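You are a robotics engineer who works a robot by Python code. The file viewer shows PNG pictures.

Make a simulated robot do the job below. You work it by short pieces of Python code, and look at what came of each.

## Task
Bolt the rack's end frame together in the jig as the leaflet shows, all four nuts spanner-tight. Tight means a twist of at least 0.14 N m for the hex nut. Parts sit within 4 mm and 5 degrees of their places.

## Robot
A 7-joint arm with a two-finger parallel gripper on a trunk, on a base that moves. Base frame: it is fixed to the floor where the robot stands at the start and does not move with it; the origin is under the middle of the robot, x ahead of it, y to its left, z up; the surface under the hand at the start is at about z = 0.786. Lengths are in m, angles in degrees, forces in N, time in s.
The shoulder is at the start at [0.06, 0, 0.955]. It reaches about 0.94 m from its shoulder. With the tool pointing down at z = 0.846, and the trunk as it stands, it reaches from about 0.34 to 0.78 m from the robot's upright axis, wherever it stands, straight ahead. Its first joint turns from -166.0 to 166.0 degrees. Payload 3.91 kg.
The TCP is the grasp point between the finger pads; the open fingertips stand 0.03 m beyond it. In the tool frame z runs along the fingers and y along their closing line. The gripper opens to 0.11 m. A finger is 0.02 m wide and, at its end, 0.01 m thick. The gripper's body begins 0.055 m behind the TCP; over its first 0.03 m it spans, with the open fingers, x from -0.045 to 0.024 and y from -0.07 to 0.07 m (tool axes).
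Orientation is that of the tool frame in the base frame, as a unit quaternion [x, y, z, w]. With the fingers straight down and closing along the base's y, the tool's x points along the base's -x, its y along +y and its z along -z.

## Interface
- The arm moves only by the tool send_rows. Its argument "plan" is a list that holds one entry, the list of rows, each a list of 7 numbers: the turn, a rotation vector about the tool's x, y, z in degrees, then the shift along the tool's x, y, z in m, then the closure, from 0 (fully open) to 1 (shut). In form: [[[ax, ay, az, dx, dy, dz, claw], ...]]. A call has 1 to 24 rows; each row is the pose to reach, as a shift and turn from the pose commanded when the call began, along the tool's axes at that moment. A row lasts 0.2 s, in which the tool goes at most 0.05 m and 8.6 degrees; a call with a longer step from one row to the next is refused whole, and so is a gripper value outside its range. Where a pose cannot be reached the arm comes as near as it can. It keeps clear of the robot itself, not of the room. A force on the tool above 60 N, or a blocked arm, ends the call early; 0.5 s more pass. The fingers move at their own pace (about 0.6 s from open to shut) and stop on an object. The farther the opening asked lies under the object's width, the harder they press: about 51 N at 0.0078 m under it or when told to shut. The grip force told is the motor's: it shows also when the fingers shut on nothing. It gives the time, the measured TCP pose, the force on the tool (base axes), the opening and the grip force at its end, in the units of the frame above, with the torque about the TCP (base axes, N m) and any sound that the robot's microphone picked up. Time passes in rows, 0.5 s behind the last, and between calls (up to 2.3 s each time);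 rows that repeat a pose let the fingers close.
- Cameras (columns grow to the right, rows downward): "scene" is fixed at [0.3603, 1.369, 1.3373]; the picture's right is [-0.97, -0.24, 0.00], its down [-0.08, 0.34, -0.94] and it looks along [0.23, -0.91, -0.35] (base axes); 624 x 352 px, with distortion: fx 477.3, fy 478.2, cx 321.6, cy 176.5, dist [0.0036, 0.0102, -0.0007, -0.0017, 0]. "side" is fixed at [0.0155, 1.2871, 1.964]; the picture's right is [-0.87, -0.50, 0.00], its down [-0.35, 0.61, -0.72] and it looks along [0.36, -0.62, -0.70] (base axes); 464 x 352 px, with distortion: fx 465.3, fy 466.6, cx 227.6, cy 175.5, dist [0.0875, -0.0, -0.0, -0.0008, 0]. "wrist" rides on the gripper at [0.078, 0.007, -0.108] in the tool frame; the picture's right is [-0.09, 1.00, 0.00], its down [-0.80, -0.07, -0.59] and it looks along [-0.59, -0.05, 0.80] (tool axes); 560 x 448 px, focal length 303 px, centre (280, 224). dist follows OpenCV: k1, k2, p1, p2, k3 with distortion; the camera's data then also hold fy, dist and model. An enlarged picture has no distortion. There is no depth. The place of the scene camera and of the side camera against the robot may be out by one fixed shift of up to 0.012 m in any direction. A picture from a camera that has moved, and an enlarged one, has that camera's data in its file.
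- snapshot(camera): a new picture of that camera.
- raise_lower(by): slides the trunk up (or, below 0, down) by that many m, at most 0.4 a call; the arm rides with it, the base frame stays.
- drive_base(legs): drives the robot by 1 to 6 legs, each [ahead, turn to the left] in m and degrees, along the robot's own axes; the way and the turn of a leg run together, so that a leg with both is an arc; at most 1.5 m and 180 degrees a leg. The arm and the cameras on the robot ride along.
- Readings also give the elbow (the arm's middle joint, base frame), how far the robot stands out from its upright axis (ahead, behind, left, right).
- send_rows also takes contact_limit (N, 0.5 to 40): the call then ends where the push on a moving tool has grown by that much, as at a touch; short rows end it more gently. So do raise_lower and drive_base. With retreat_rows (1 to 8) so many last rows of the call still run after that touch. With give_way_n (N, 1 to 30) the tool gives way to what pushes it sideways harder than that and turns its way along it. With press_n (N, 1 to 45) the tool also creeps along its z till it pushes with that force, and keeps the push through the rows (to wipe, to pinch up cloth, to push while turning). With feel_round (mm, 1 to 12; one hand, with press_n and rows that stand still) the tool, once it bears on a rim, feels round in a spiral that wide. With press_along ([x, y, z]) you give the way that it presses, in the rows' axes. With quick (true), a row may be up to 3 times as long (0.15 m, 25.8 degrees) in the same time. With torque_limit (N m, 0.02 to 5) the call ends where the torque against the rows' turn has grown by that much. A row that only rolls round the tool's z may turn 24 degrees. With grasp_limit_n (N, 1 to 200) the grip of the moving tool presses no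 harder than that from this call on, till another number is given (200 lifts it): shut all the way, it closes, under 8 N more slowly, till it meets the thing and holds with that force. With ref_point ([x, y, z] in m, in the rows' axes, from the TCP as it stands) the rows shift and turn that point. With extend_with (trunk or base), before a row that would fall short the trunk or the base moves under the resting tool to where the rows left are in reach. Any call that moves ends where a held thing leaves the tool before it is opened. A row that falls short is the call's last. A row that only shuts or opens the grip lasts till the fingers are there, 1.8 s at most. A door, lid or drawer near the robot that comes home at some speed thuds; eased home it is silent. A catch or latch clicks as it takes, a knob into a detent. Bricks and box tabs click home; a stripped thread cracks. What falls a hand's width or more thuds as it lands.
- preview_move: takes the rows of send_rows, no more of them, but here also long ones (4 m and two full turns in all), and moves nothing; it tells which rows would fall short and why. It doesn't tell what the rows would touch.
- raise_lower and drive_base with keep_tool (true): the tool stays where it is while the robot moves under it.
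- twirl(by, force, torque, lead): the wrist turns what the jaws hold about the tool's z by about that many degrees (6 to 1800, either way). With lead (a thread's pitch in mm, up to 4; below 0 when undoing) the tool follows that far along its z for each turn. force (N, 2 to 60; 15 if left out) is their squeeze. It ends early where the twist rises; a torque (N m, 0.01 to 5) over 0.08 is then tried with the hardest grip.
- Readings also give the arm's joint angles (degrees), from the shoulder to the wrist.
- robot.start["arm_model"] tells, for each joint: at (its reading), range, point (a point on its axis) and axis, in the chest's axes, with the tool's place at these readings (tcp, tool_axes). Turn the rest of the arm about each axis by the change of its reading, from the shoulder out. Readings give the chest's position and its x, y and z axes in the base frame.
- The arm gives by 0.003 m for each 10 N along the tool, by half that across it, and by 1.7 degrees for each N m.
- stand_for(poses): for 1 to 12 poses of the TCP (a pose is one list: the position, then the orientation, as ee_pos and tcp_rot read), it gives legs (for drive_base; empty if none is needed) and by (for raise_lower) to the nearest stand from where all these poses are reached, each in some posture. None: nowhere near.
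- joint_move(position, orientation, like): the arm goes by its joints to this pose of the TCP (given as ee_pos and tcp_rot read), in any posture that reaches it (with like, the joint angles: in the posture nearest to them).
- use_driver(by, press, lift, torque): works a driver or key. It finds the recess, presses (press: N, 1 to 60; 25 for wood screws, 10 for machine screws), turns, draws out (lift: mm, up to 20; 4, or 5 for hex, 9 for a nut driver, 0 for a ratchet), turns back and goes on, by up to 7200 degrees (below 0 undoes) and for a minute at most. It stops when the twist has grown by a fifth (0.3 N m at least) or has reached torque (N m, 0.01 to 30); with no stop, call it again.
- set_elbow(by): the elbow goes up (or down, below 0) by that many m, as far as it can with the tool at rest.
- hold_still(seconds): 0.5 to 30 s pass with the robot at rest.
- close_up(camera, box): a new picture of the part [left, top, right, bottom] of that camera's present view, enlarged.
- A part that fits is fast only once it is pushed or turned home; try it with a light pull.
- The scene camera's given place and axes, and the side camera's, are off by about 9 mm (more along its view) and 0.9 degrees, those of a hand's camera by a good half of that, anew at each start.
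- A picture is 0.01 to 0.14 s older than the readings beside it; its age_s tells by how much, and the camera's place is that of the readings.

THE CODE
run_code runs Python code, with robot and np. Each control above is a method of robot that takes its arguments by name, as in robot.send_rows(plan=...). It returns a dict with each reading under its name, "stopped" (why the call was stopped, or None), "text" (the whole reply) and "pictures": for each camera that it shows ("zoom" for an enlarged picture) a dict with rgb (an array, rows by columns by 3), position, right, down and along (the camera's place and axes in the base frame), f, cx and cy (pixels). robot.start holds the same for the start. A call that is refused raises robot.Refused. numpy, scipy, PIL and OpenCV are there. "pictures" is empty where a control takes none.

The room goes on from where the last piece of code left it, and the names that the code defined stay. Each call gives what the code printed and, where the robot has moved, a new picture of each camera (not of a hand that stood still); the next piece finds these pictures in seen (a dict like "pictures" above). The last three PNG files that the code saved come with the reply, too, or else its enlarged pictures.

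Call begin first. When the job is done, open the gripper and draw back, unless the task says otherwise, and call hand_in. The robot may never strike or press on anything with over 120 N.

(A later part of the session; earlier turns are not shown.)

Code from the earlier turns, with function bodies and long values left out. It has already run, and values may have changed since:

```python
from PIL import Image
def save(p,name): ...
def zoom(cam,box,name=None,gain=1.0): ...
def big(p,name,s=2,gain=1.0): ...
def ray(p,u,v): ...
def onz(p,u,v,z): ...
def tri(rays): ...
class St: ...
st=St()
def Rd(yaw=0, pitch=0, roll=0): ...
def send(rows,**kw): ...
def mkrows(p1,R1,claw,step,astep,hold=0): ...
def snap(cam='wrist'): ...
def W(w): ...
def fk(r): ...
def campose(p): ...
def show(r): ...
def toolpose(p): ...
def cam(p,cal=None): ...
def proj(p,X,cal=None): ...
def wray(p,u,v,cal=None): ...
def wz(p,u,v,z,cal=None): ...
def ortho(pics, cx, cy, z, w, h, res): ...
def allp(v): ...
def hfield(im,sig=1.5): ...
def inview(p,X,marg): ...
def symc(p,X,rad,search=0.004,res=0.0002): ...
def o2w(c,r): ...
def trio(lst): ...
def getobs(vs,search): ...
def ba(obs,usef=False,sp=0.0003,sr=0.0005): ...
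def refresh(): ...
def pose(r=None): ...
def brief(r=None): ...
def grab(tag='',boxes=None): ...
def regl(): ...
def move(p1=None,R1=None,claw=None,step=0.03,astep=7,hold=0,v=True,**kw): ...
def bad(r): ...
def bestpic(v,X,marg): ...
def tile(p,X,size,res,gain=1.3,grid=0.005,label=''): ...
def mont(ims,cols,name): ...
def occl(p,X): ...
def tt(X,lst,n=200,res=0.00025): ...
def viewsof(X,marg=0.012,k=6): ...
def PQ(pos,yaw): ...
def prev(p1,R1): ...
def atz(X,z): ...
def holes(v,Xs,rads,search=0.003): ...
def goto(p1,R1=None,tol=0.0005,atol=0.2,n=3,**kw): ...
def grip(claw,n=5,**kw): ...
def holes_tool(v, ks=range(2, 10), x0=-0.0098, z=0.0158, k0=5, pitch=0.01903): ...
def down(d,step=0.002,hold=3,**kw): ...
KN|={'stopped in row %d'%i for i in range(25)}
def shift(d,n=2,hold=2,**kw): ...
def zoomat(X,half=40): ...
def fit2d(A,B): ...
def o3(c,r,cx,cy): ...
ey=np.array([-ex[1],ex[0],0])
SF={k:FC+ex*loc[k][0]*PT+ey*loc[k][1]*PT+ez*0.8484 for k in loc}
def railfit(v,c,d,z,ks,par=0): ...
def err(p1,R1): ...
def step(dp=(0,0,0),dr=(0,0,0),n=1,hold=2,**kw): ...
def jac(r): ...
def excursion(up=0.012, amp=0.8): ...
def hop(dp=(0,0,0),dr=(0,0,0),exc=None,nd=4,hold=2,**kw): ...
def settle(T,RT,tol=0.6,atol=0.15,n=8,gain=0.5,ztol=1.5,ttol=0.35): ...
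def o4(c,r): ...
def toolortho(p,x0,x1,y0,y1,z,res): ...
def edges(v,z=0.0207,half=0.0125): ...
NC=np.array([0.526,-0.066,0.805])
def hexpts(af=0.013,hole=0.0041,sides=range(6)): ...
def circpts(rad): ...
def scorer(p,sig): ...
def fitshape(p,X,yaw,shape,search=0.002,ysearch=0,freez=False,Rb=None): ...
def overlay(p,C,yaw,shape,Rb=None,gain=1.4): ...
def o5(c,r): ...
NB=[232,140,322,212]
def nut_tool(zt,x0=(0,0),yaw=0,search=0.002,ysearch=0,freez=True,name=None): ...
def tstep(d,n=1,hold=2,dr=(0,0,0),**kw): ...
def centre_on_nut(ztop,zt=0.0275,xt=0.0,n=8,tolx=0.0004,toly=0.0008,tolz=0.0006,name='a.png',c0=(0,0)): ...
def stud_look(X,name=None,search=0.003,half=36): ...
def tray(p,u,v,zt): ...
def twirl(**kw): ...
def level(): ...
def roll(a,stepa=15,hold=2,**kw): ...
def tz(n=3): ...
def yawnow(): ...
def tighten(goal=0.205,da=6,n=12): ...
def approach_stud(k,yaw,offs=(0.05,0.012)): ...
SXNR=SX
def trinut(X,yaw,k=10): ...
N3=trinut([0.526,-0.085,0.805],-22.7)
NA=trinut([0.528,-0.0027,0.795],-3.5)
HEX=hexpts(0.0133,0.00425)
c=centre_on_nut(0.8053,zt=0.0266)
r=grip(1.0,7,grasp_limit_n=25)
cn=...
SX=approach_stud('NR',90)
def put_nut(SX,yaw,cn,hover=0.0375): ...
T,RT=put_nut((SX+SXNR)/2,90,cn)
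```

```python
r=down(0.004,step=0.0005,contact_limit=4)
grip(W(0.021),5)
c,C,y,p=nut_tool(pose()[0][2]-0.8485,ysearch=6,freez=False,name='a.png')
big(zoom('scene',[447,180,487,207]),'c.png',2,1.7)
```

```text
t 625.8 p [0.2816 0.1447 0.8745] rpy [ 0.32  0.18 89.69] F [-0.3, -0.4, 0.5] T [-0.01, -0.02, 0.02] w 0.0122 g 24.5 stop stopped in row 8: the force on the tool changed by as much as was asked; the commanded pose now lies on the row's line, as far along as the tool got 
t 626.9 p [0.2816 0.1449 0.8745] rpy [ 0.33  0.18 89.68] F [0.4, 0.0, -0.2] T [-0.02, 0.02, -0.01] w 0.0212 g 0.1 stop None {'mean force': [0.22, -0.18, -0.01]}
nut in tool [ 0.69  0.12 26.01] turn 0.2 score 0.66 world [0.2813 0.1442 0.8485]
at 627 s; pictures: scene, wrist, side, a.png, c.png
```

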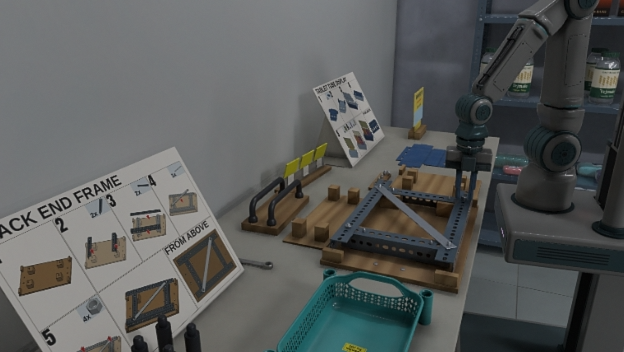

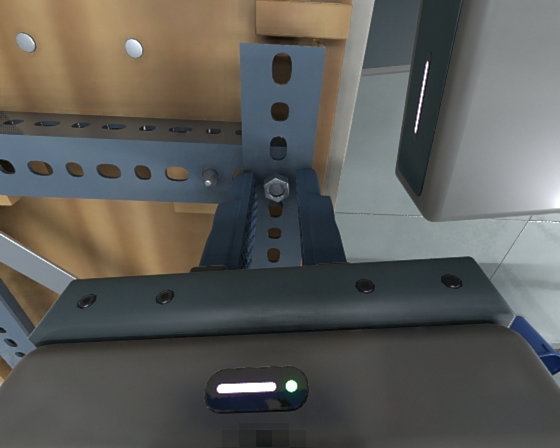

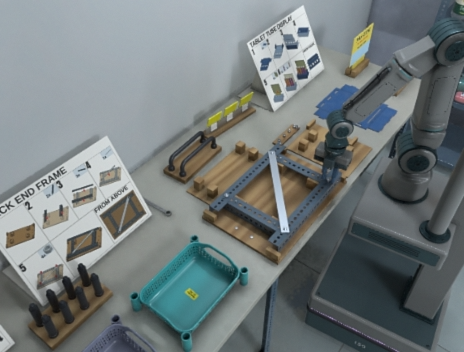

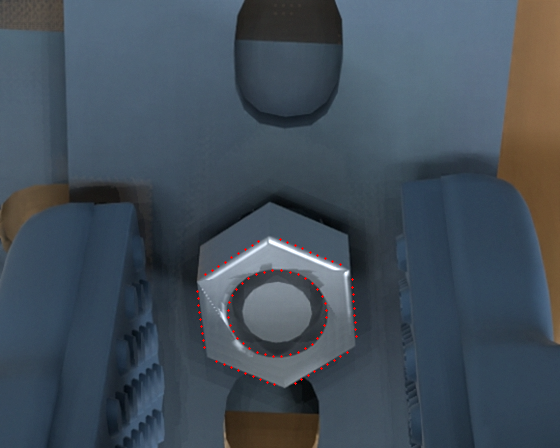

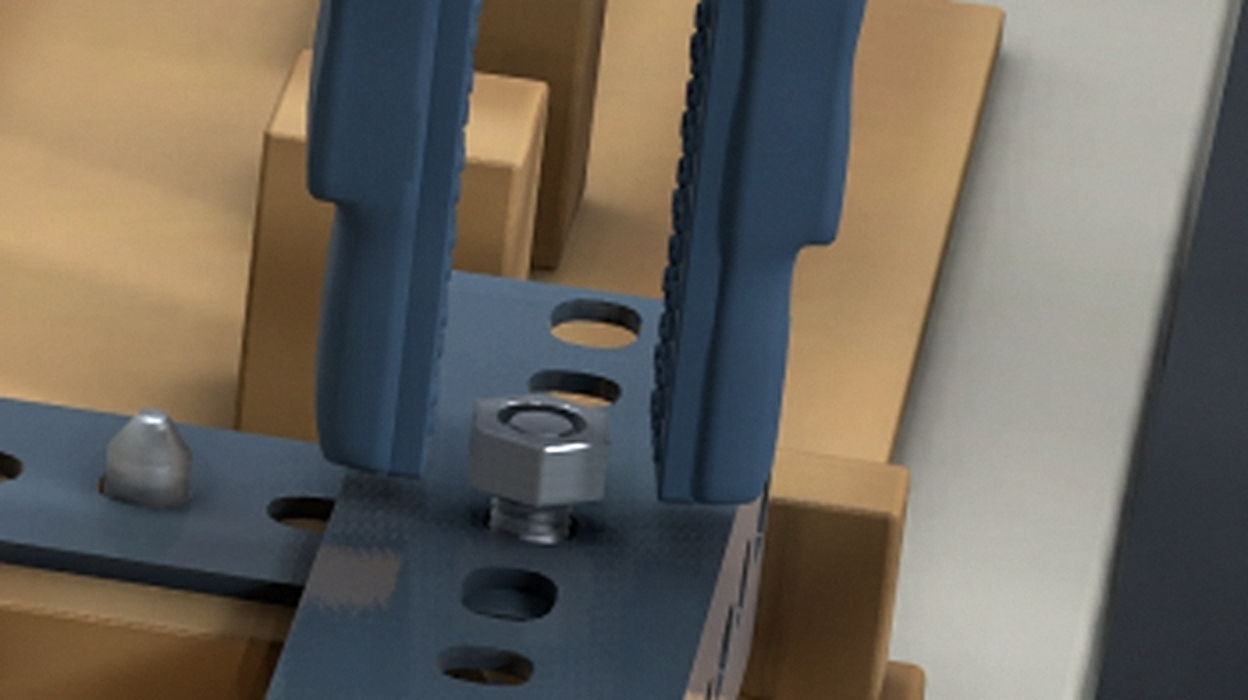

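```python
send([[0,0,0,0,0,0,st.claw]],grasp_limit_n=200)
c=centre_on_nut(0.8483,zt=0.0275,tolx=0.0006,toly=0.0005,tolz=0.0006); brief()
r=twirl(by=1080,force=15,lead=1.25)
c,C,y,p=nut_tool(0.0275,ysearch=30,freez=False,name='a.png')
big(zoom('scene',[447,180,487,207]),'c.png',2,1.7)
```

```text
nut in tool [ 0.58  0.08 26.21] turn 0.2 score 0.66 world [0.2814 0.1443 0.8483]
nut in tool [ 0.74  0.13 27.11] turn 0.2 score 0.66 world [0.2817 0.1443 0.8483]
nut in tool [ 0.37  0.44 26.06] turn 0.3 score 0.63 world [0.2814 0.1437 0.8483]
nut in tool [-0.35 -0.56 28.1 ] turn -0.0 score 0.68 world [0.281  0.1445 0.8483]
nut in tool [ 0.82  0.49 26.48] turn 0.5 score 0.6 world [0.2818 0.1436 0.8483]
nut in tool [ 0.82  0.43 26.49] turn 0.4 score 0.6 world [0.2817 0.1436 0.8483]
nut in tool [-1.01 -0.38 28.59] turn 0.3 score 0.67 world [0.2821 0.1426 0.8483]
nut in tool [-0.18 -0.63 28.97] turn 0.0 score 0.67 world [0.2817 0.1452 0.8483]
t 633.9 p [0.2817 0.1441 0.8753] rpy [ 0.12  0.18 89.78] F [0.1, 0.2, -0.1] T [-0.02, -0.01, -0.02] w 0.0212 g 0.1 stop None {'mean force': [0.35, -0.07, -0.14]}

t 689.6 p [0.2825 0.144  0.8714] rpy [ -0.53   0.23 -90.93] F [-0.1, -0.4, 0.4] T [0.0, -0.01, 0.01] w 0.0212 g 0.0 stop None {'mean force': [0.15, 0.06, 0.08], 'fingers rolled': 1080.0, 'strokes': 7}
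[-13.4, -1.5, 19.1, 145.3, 1.6, 36.4, 122.2]
nut in tool [ 0.47  0.16 27.5 ] turn 0.4 score 0.59 world [0.2825 0.1445 0.8439]
at 690 s; pictures: scene, wrist, side, a.png, c.png
```

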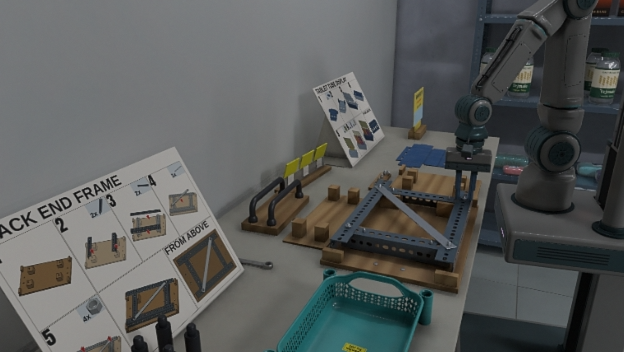

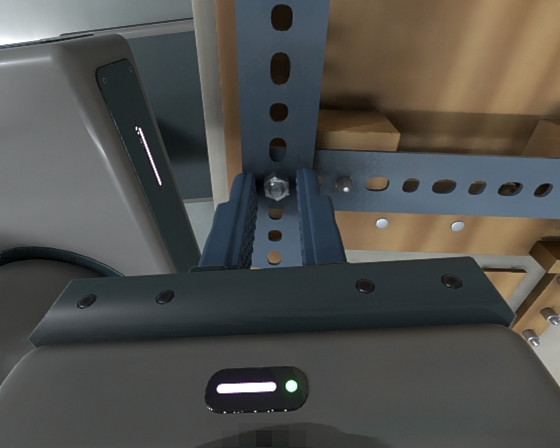

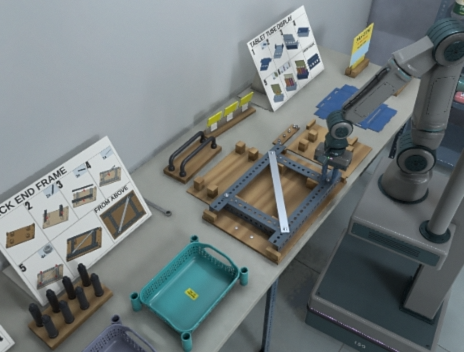

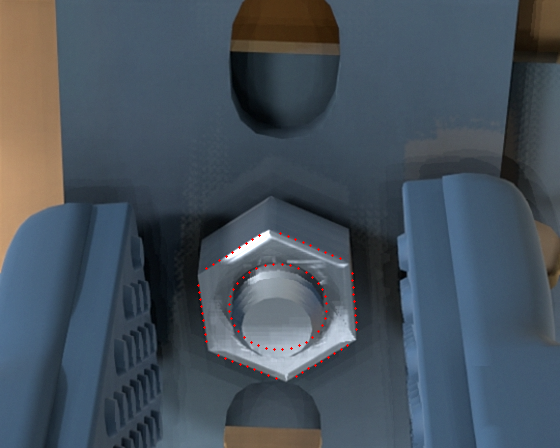

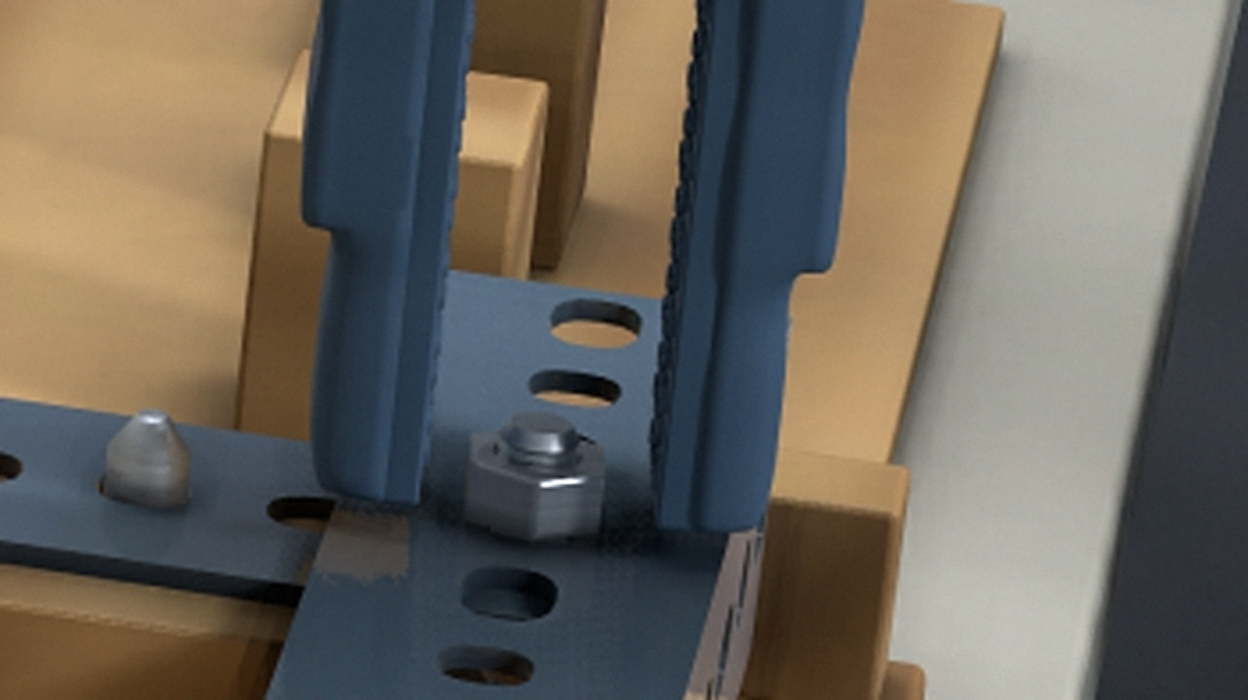

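```python
r=twirl(by=780,force=20,lead=1.25)
c,C,y,p=nut_tool(0.0275,ysearch=30,freez=False,name='a.png')
big(zoom('scene',[447,180,487,207]),'c.png',1,1.7)
```

```text
t 736.6 p [0.2807 0.1436 0.8691] rpy [   0.09    0.89 -100.99] F [0.3, -0.1, -0.3] T [-0.01, -0.02, 0.01] w 0.0207 g 0.1 stop it turns too hard, or the strokes slip, at about 0.33 N m {'mean force': [-0.02, -0.21, 0.0], 'fingers rolled': 432.0, 'strokes': 6}
[-12.9, -1.7, 19.6, 145.8, 2.0, 35.1, 131.9]
nut in tool [-0.22  0.1  27.5 ] turn -0.8 score 0.54 world [0.2809 0.1438 0.8416]
at 737 s; pictures: scene, wrist, side, a.png, c.png
```

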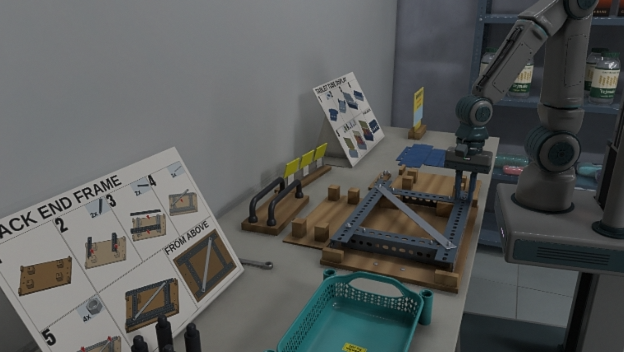

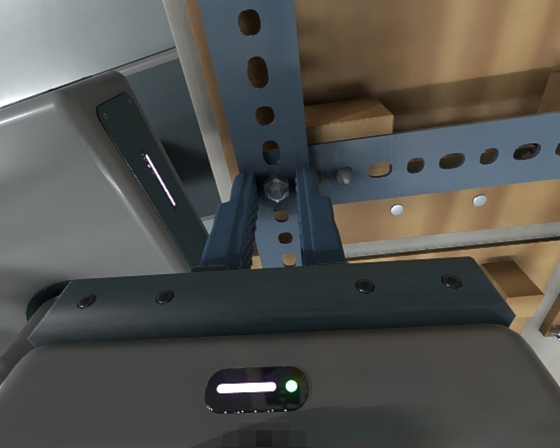

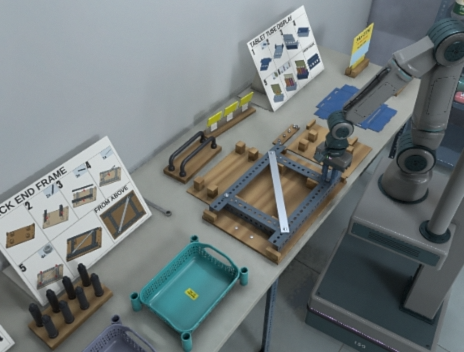

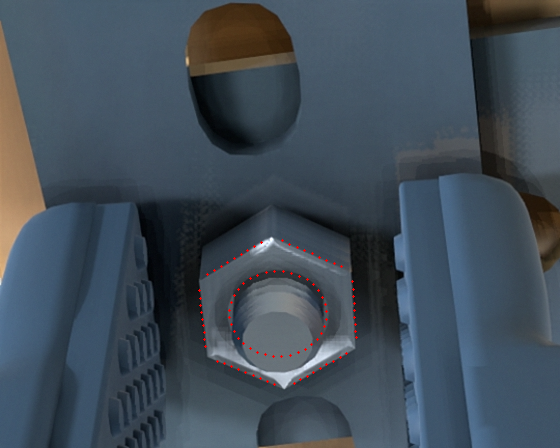

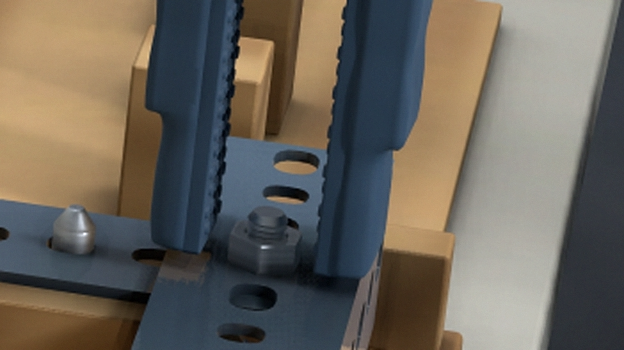

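```python
def check_twist(goal=0.21,n=14,da=2):
    grip(1.0,5,grasp_limit_n=200); y0=yawnow(); best=0
    for i in range(n):
        r=roll(da,stepa=1,hold=0); t1=r['ft_torque'][2]; t,f=tz(1); best=max(best,(t1+t[2])/2)
        print(i,round(y0-yawnow(),1),t1,t[2],f,r['gripper_width'],r['stopped'],{k:v for k,v in r.items() if k not in KN})
        if (t1+t[2])/2>goal or bad(r) or r['gripper_width']>0.013: break
    return best
check_twist()
grip(W(0.024),3)
c,C,y,p=nut_tool(0.0275,ysearch=30,freez=False,name='a.png')
tstep([0,0,-0.05],n=5,hold=1); brief()
big(zoom('scene',[447,180,487,207]),'c.png',2,1.7)
```

```text
t 738.0 p [0.2807 0.1436 0.8691] rpy [   0.04    0.83 -101.06] F [0.1, -0.4, 0.1] T [0.0, 0.04, -0.02] w 0.0116 g 51.0 stop None {'mean force': [0.12, -0.37, 0.27]}
0 1.4 0.35 0.22 [-0.07 -0.81  0.28] 0.0116 None {}
t 740.2 p [0.2823 0.1448 0.8702] rpy [   0.12    0.77 -102.89] F [0.2, 0.0, 0.4] T [-0.05, -0.02, -0.01] w 0.0238 g 0.0 stop None {'mean force': [0.29, -0.26, 0.42]}
nut in tool [-0.45  0.11 27.5 ] turn 0.6 score 0.55 world [0.2824 0.1447 0.8427]
t 741.7 p [0.2819 0.1429 0.9202] rpy [   0.04    0.79 -103.07] F [-0.2, 0.0, -0.5] T [-0.03, 0.01, -0.01] w 0.0238 g 0.0 stop None
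at 742 s; pictures: scene, wrist, side, a.png, c.png
```

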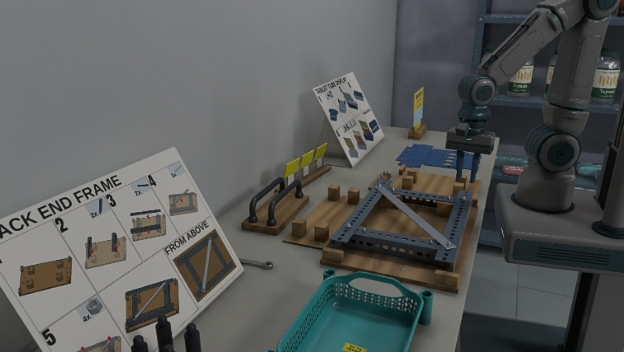

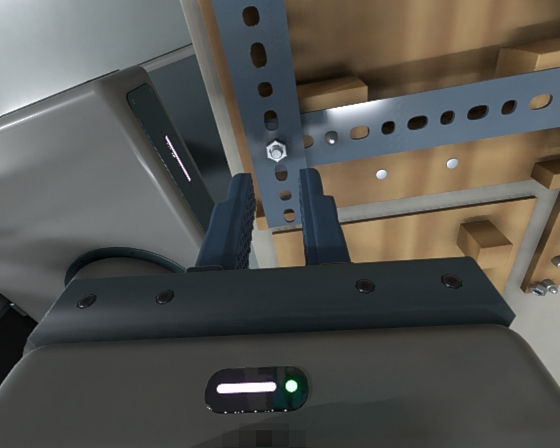

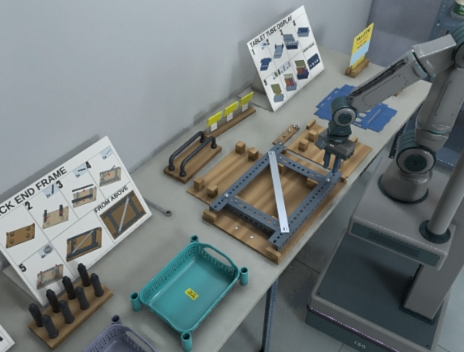

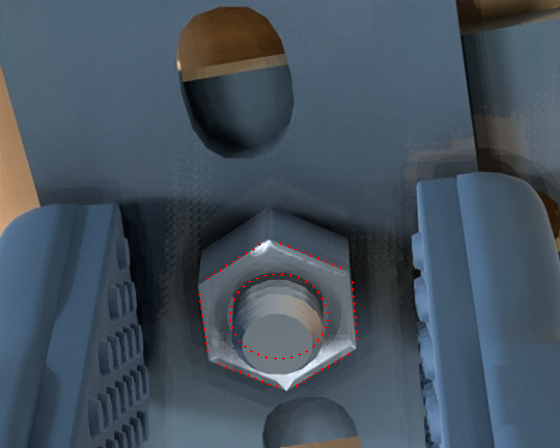

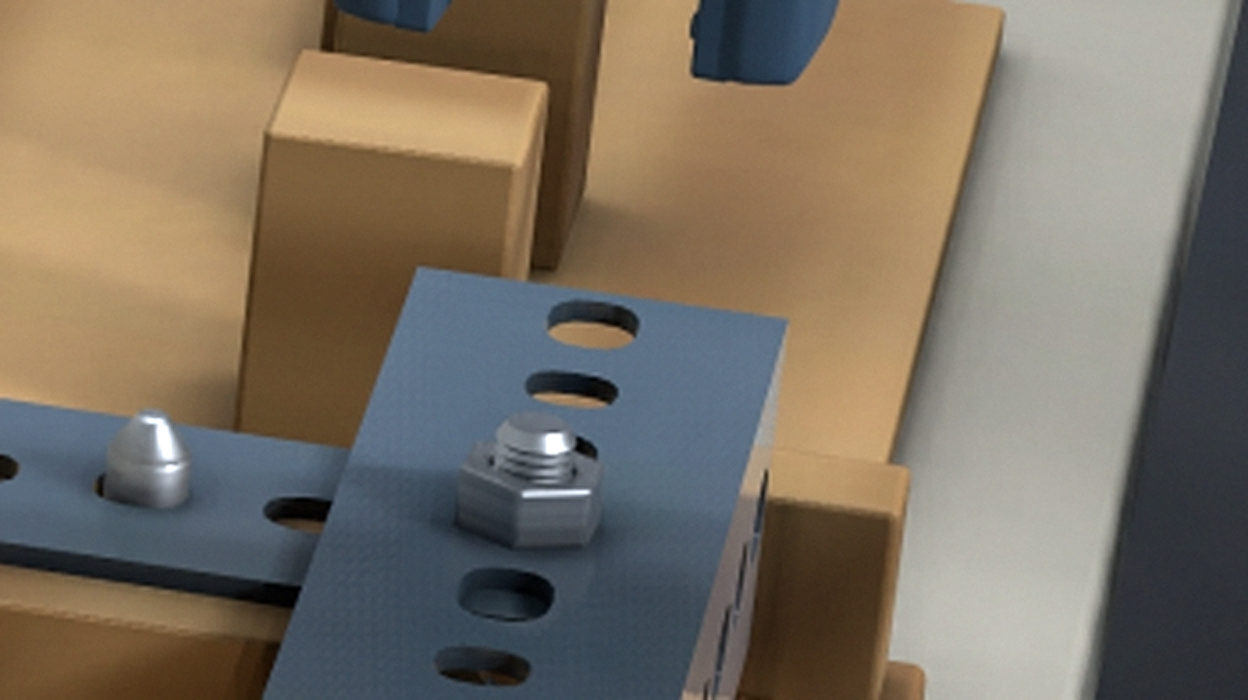

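```python
PINC=circpts(0.0015); PEGC=circpts(0.0055)
def trishape(X,shape,k=10,smin=0.4):
    X=np.array(X)
    for it in range(2):
        rays=[];ids=[]
        for i,p in viewsof(X,0.009,k):
            C,y,s=fitshape(p,X,0,shape,0.002 if it==0 else 0.001)
            if s>smin: o=cam(p)[0]; rays.append((o,(C-o)/np.linalg.norm(C-o))); ids.append((i,round(float(s),2)))
        X,e=tri(rays)
    print(X,np.round(np.array(e)*1000,1),ids); return X
PG1=trishape([0.536,-0.0145,0.7985],PEGC)
d=PG1-NA; print(np.linalg.norm(d[:2]),np.degrees(np.arctan2(d[1],d[0])))
RT=Rd(-63.9)
move([0.40,0.08,0.94],Rd(-80),step=0.025,claw=W(0.021))
move(atz(NA,0.92),RT,step=0.025,hold=1)
move(atz(NA,0.842),RT,step=0.008,hold=3,contact_limit=3); print(st.r['joint angles'])
c,C,y,p=nut_tool(pose()[0][2]-0.7962,freez=False,name='a.png')
```

```text
[ 0.5357 -0.0143  0.7988] [0.6 0.4 1.1 0.7 0.1 0.3 0.4 1.  0.3] [(67, 0.66), (65, 0.72), (68, 0.64), (66, 0.65), (64, 0.68), (9, 0.76), (10, 0.73), (16, 0.77), (3, 0.7)]
0.01381521117487579 -58.04563002074588
t 743.3 p [0.3994 0.0813 0.9391] rpy [ -0.15  -0.1  -79.81] F [0.0, -0.1, -0.2] T [-0.03, -0.02, -0.01] w 0.021 g 0.1 stop None 
t 745.2 p [ 0.5277 -0.004   0.9209] rpy [ -0.01  -0.07 -64.18] F [0.2, -0.5, 0.0] T [0.0, 0.02, 0.02] w 0.021 g 0.1 stop None 
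t 749.1 p [ 0.5292 -0.001   0.8432] rpy [  0.18   0.23 -63.77] F [0.1, 0.5, 0.4] T [0.01, 0.01, -0.04] w 0.021 g 0.1 stop None {'mean force': [0.13, -0.21, -0.23]}
[3.0, 26.6, 3.5, 110.7, -1.9, 42.8, 65.4]
nut in tool [-0.73 -1.25 46.97] turn 0.1 score 0.78 world [ 0.5285 -0.002   0.7962]
at 749 s; pictures: scene, wrist, side, a.png
```

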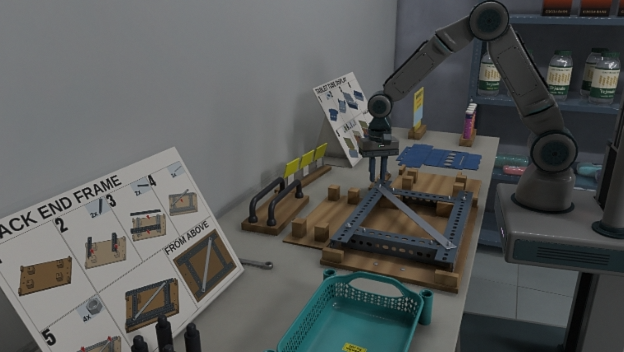

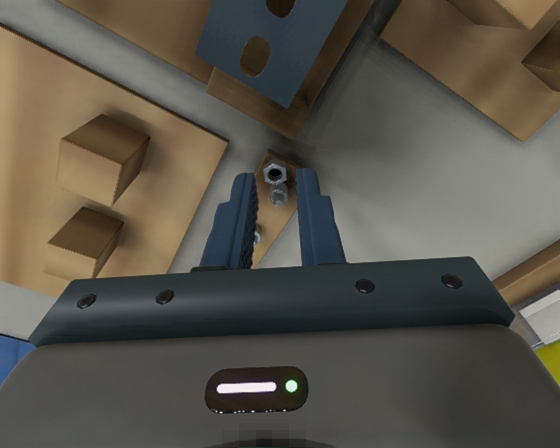

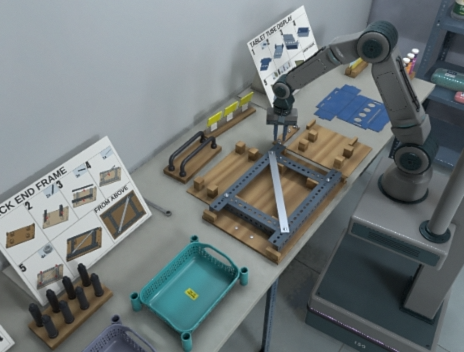

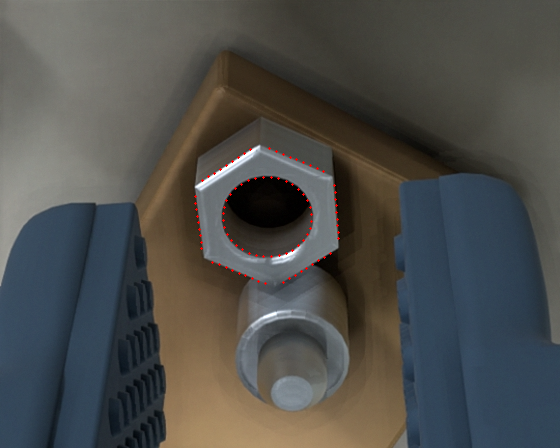

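```python
tstep([c[0],c[1],0.010],n=4,contact_limit=3)
c=centre_on_nut(0.7962,zt=0.0272,n=10); brief()
if c is not None:
    r=grip(1.0,8,grasp_limit_n=25)
    if 0.011<r['gripper_width']<0.0135:
        p,R=pose(); tstep([0.002,0,-0.004],n=4,hold=0); tstep([0.002,0,-0.015],n=5,hold=0)
        tstep([0,0,-0.06],n=5,hold=2); brief()
        cn,C,y,p=nut_tool(c[2],freez=False,name='b.png')
        big(zoom('scene',[362,148,402,178]),'c.png',1,1.7)
```

```text
nut in tool [ 0.39 -0.17 34.73] turn -0.2 score 0.77 world [ 0.5279 -0.0019  0.7962]
nut in tool [-0.4   0.63 27.83] turn -0.2 score 0.78 world [ 0.5285 -0.0025  0.7962]
nut in tool [-0.03 -0.36 27.33] turn -0.3 score 0.77 world [ 0.5287 -0.0019  0.7962]
t 752.5 p [ 0.529  -0.0018  0.8235] rpy [  0.17   0.19 -63.87] F [-0.4, -0.3, 0.3] T [0.01, -0.03, 0.04] w 0.021 g 0.1 stop None {'mean force': [-0.2, 0.21, 0.34]}
t 755.0 p [ 0.5288 -0.0022  0.8233] rpy [  0.15   0.16 -63.87] F [0.4, 0.5, 0.0] T [0.01, 0.0, 0.04] w 0.0122 g 17.9 stop None {'mean force': [-0.13, -0.13, 0.01]}
t 759.2 p [0.5266 0.0012 0.9037] rpy [  0.15   0.23 -63.82] F [0.4, 0.5, 0.0] T [0.0, -0.01, -0.04] w 0.0123 g 24.4 stop None {'mean force': [-0.2, -0.12, -0.21]}
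nut in tool [-0.16  0.06 27.33] turn -0.6 score 0.45 world [0.5267 0.0012 0.8763]
at 759 s; pictures: scene, wrist, side, a.png, b.png, c.png
```

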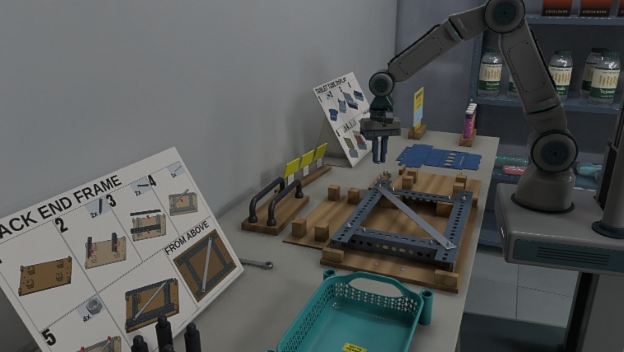

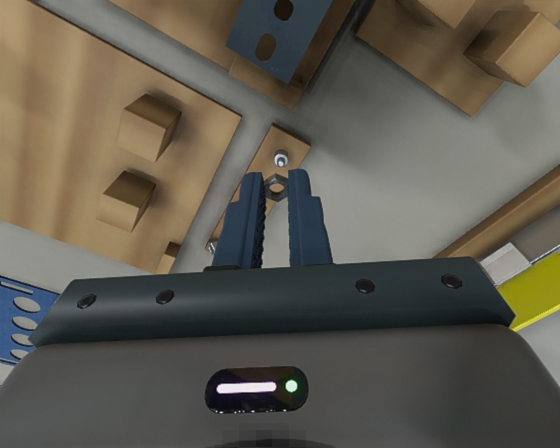

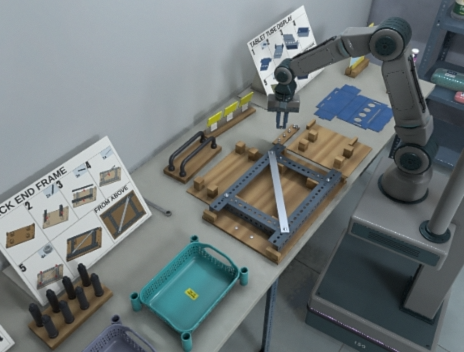

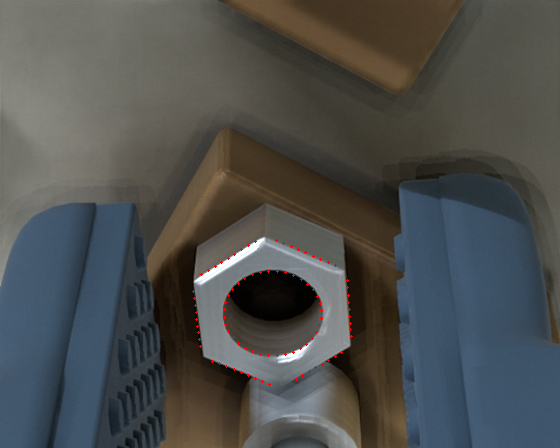

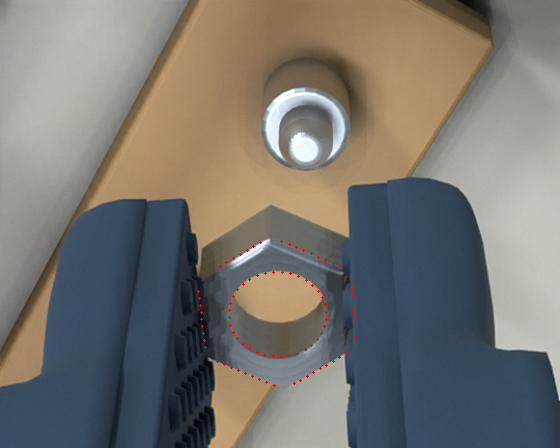

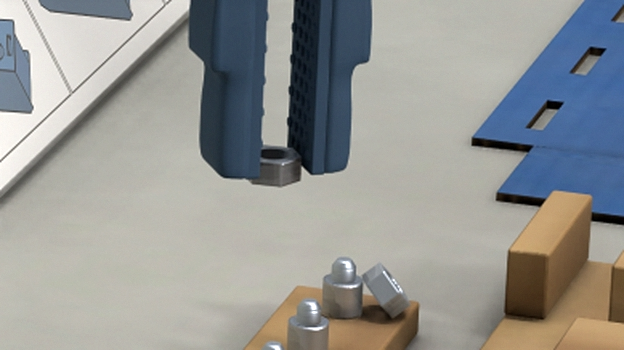

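```python
move([0.47,0.15,0.93],Rd(10),step=0.025)
move(atz(SF['NL']+[0.02,0.02,0],0.93),Rd(95),step=0.025)
SX=approach_stud('NL',95); print(SX,SF['NL'])
save_stud=Image.open('a.png'); save_stud.save('s.png')
T,RT=put_nut(SX,95,cn)
big(zoom('scene',[432,228,472,255]),'c.png',2,1.7)
```

```text
t 761.8 p [0.4711 0.15   0.931 ] rpy [-0.18 -0.3  10.13] F [0.5, -0.3, 0.3] T [-0.01, -0.01, 0.01] w 0.0123 g 25.2 stop None 
t 764.9 p [0.3351 0.4295 0.9315] rpy [ 0.12 -0.21 95.1 ] F [0.0, -0.5, -0.6] T [0.01, -0.03, 0.0] w 0.0123 g 24.9 stop None 
t 766.3 p [0.3133 0.458  0.8982] rpy [ 0.15 -0.19 94.98] F [-0.3, -0.4, -0.3] T [0.01, -0.02, 0.0] w 0.0123 g 25.2 stop None {'mean force': [-0.22, 0.14, -0.31]}
stud [0.318  0.4081 0.8485] in tool [50.27 -0.49 49.57] 0.57
t 767.6 p [0.3164 0.4219 0.8933] rpy [ 0.12  0.3  94.96] F [0.4, 0.5, 0.1] T [-0.02, 0.03, 0.02] w 0.0123 g 24.9 stop None {'mean force': [-0.15, -0.32, -0.31]}
stud [0.3184 0.4087 0.8485] in tool [13.14 -0.96 44.85] 0.41
(array([0.3181, 0.4076, 0.8511]), [0.0002634149201745774, 0.00026341492017470006]) [-26.0, 31.1, 43.4, 103.2, -25.3, 56.2, -15.1]
[0.3182 0.4084 0.8485] [0.3172 0.4082 0.8484]
t 769.0 p [0.3182 0.4064 0.8864] rpy [ 0.06  0.29 94.93] F [0.9, 0.5, 0.8] T [0.01, -0.01, -0.04] w 0.0123 g 25.4 stop None {'mean force': [-0.15, 0.12, -0.05]}
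settled 11 [ 1.77 -0.58 -0.27  0.39 -0.03 -0.03]
t 781.1 p [0.318  0.4082 0.8786] rpy [ 0.08 -0.27 94.97] F [-0.4, -0.7, 0.4] T [0.01, 0.01, 0.0] w 0.0123 g 25.4 stop stopped in row 15: the force on the tool changed by as much as was asked; the commanded pose now lies on the row's line, as far along as the tool got 
[-0.28 -0.01 -7.44  0.26  0.11 -0.03]
at 781 s; pictures: scene, wrist, side, a.png, b.png, c.png
```

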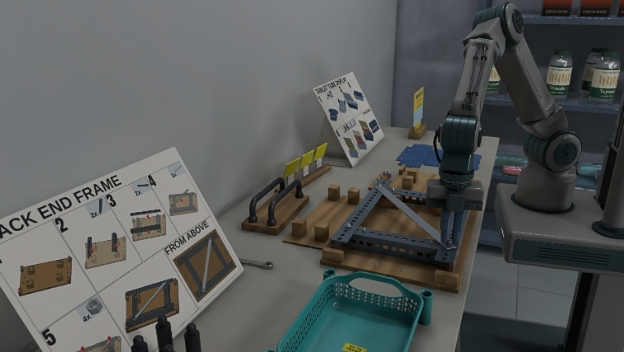

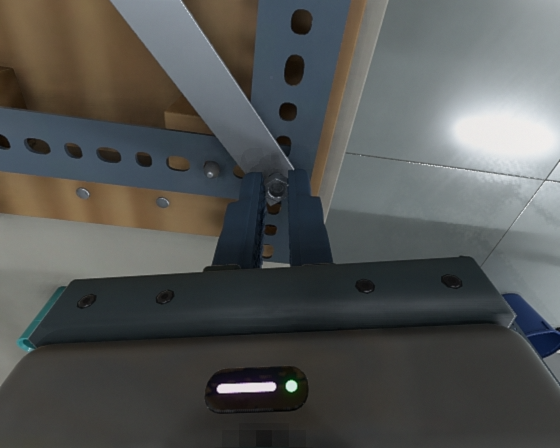

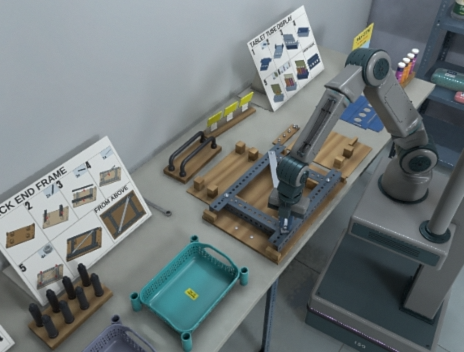

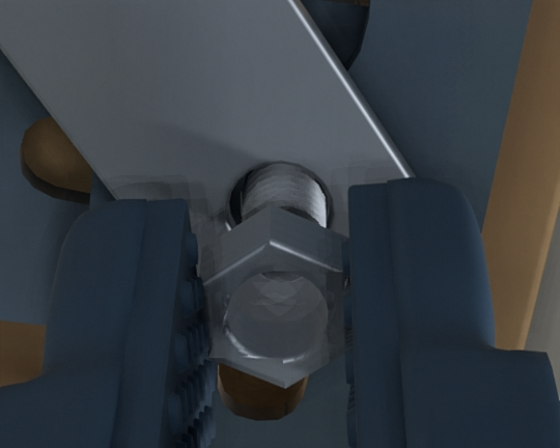

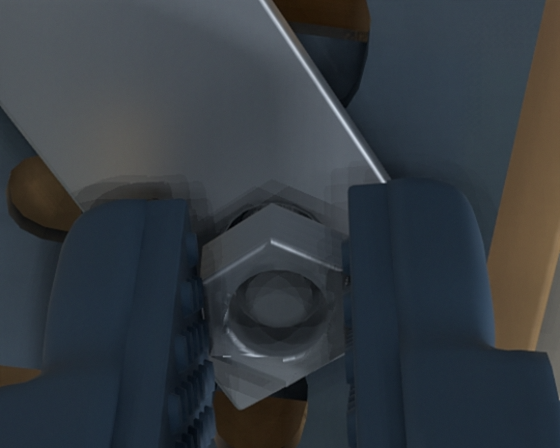

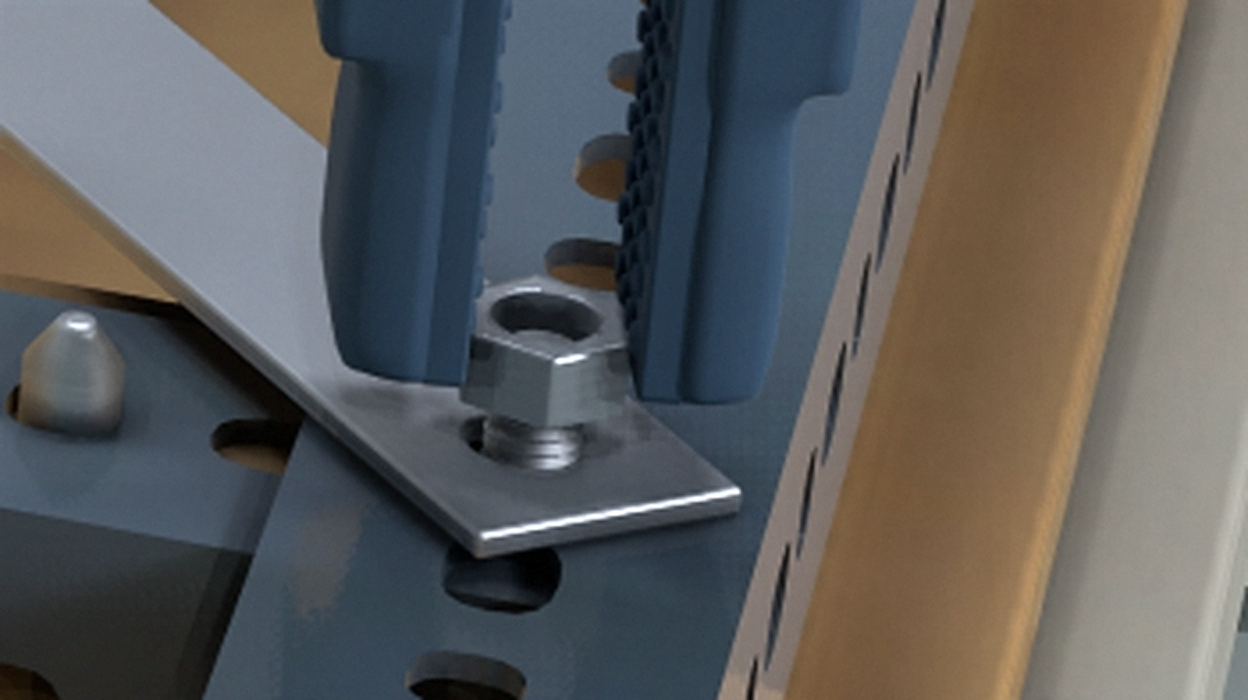

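```python
grip(W(0.021),6)
send([[0,0,0,0,0,0,st.claw]],grasp_limit_n=200)
c,C,y,p=nut_tool(0.0273,ysearch=6,freez=False,name='a.png')
big(zoom('scene',[432,228,472,255]),'c.png',2,1.7)
```

```text
t 782.7 p [0.318  0.4084 0.8784] rpy [ 0.09 -0.25 94.96] F [0.1, 0.7, 0.0] T [0.0, 0.04, -0.01] w 0.0214 g 0.0 stop None {'mean force': [0.0, -0.09, 0.14]}
nut in tool [ 0.02  0.21 27.3 ] turn -1.3 score 0.5 world [0.3177 0.4085 0.8511]
at 783 s; pictures: scene, wrist, side, a.png, c.png
```

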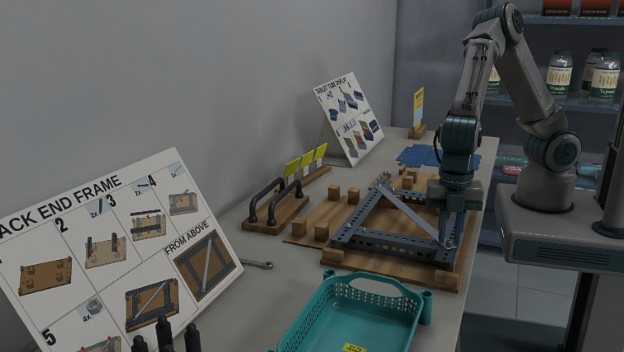

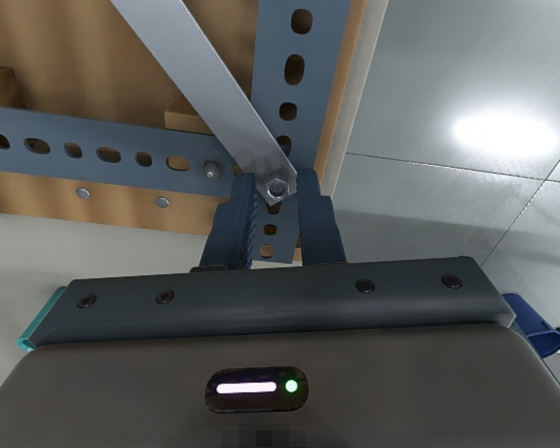

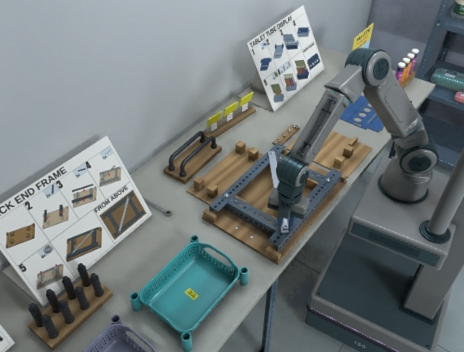

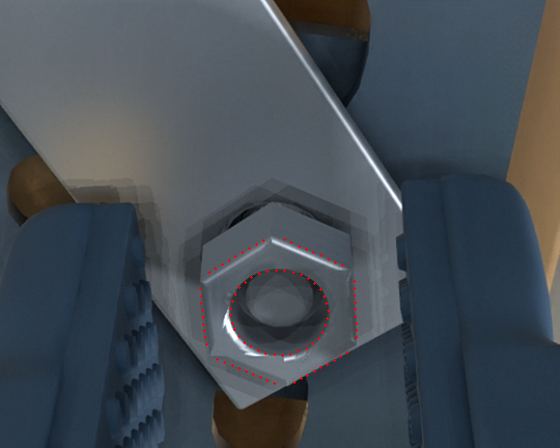

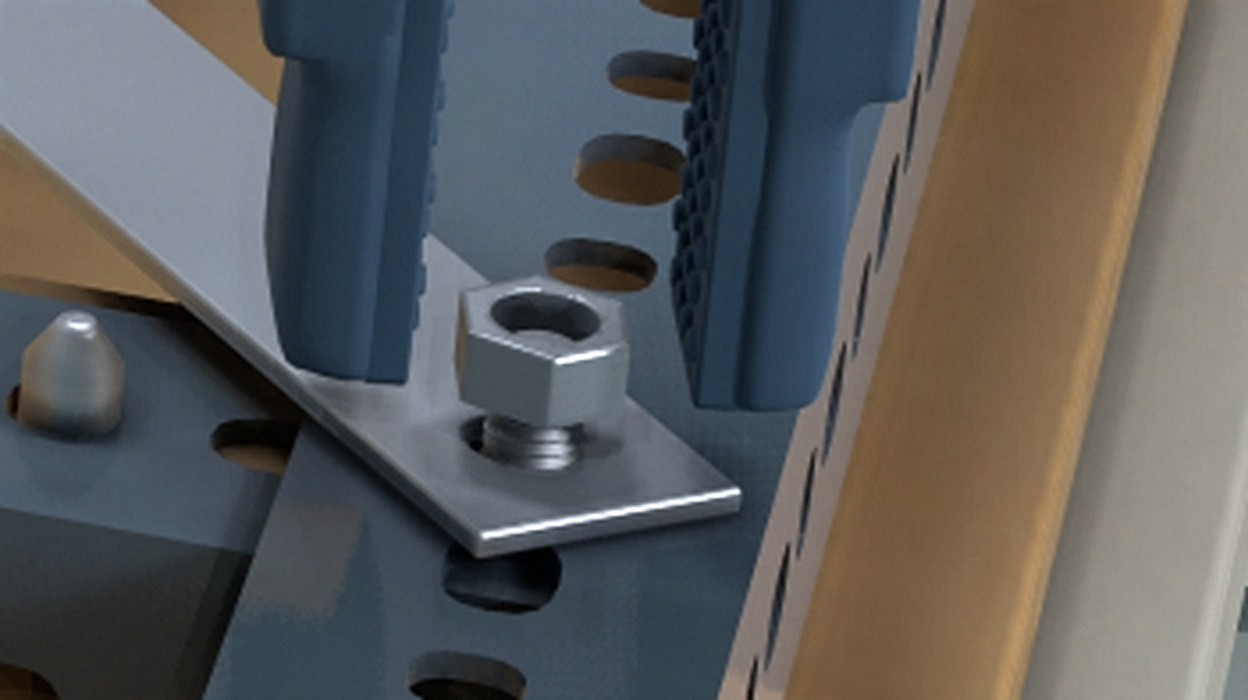

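```python
r=twirl(by=1080,force=15,lead=1.25)
c,C,y,p=nut_tool(0.0275,ysearch=30,freez=False,name='a.png')
big(zoom('scene',[432,228,472,255]),'c.png',2,1.7)
```

```text
t 839.1 p [0.3165 0.4087 0.8747] rpy [ -0.63  -0.2  -86.45] F [0.0, -0.8, -0.1] T [0.02, 0.03, 0.0] w 0.0206 g 0.0 stop None {'mean force': [-0.13, 0.05, 0.13], 'fingers rolled': 1080.0, 'strokes': 7}
[-81.5, 28.5, -30.8, 105.9, 18.8, 51.3, 128.1]
nut in tool [ 0.78  0.23 27.5 ] turn -0.5 score 0.66 world [0.3164 0.4094 0.8472]
at 839 s; pictures: scene, wrist, side, a.png, c.png
```

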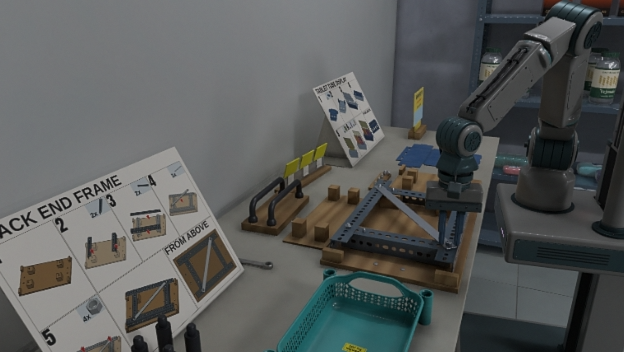

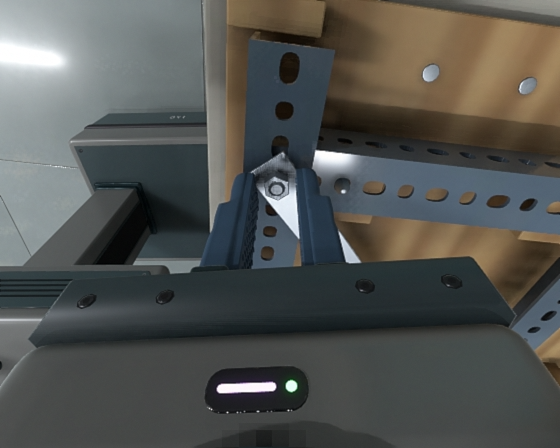

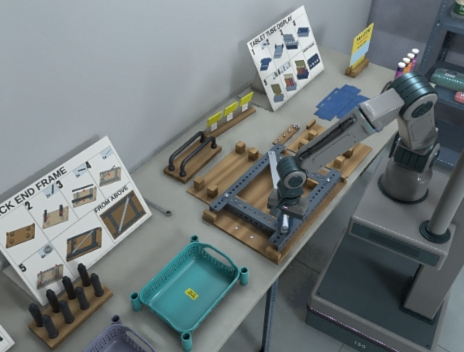

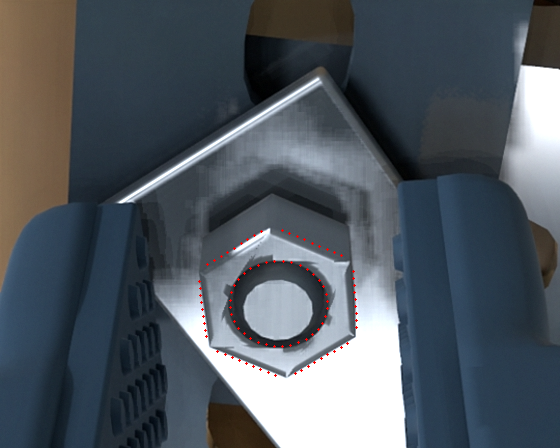

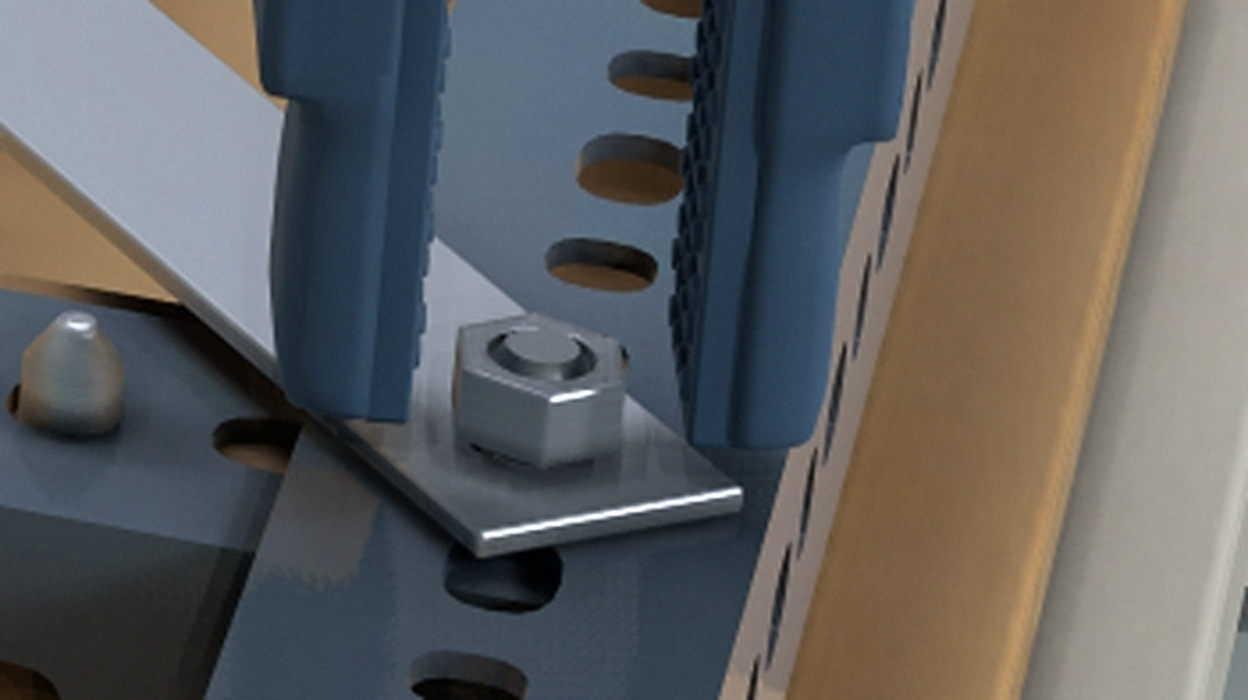

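```python
r=twirl(by=900,force=20,lead=1.25)
c,C,y,p=nut_tool(0.0275,ysearch=30,freez=False,name='a.png')
big(zoom('scene',[432,228,472,255]),'c.png',2,1.7)
```

```text
t 886.0 p [0.3174 0.4078 0.872 ] rpy [ -0.32   0.14 -49.77] F [-0.3, 0.7, -0.7] T [0.01, -0.03, 0.06] w 0.0213 g 0.1 stop it turns too hard, or the strokes slip, at about 0.25 N m {'mean force': [-0.21, -0.05, 0.13], 'fingers rolled': 430.0, 'strokes': 6}
[-79.4, 28.0, -27.8, 106.2, 16.9, 50.1, 93.1]
nut in tool [ 0.22 -0.08 27.5 ] turn -23.2 score 0.63 world [0.317  0.4079 0.8445]
at 886 s; pictures: scene, wrist, side, a.png, c.png
```

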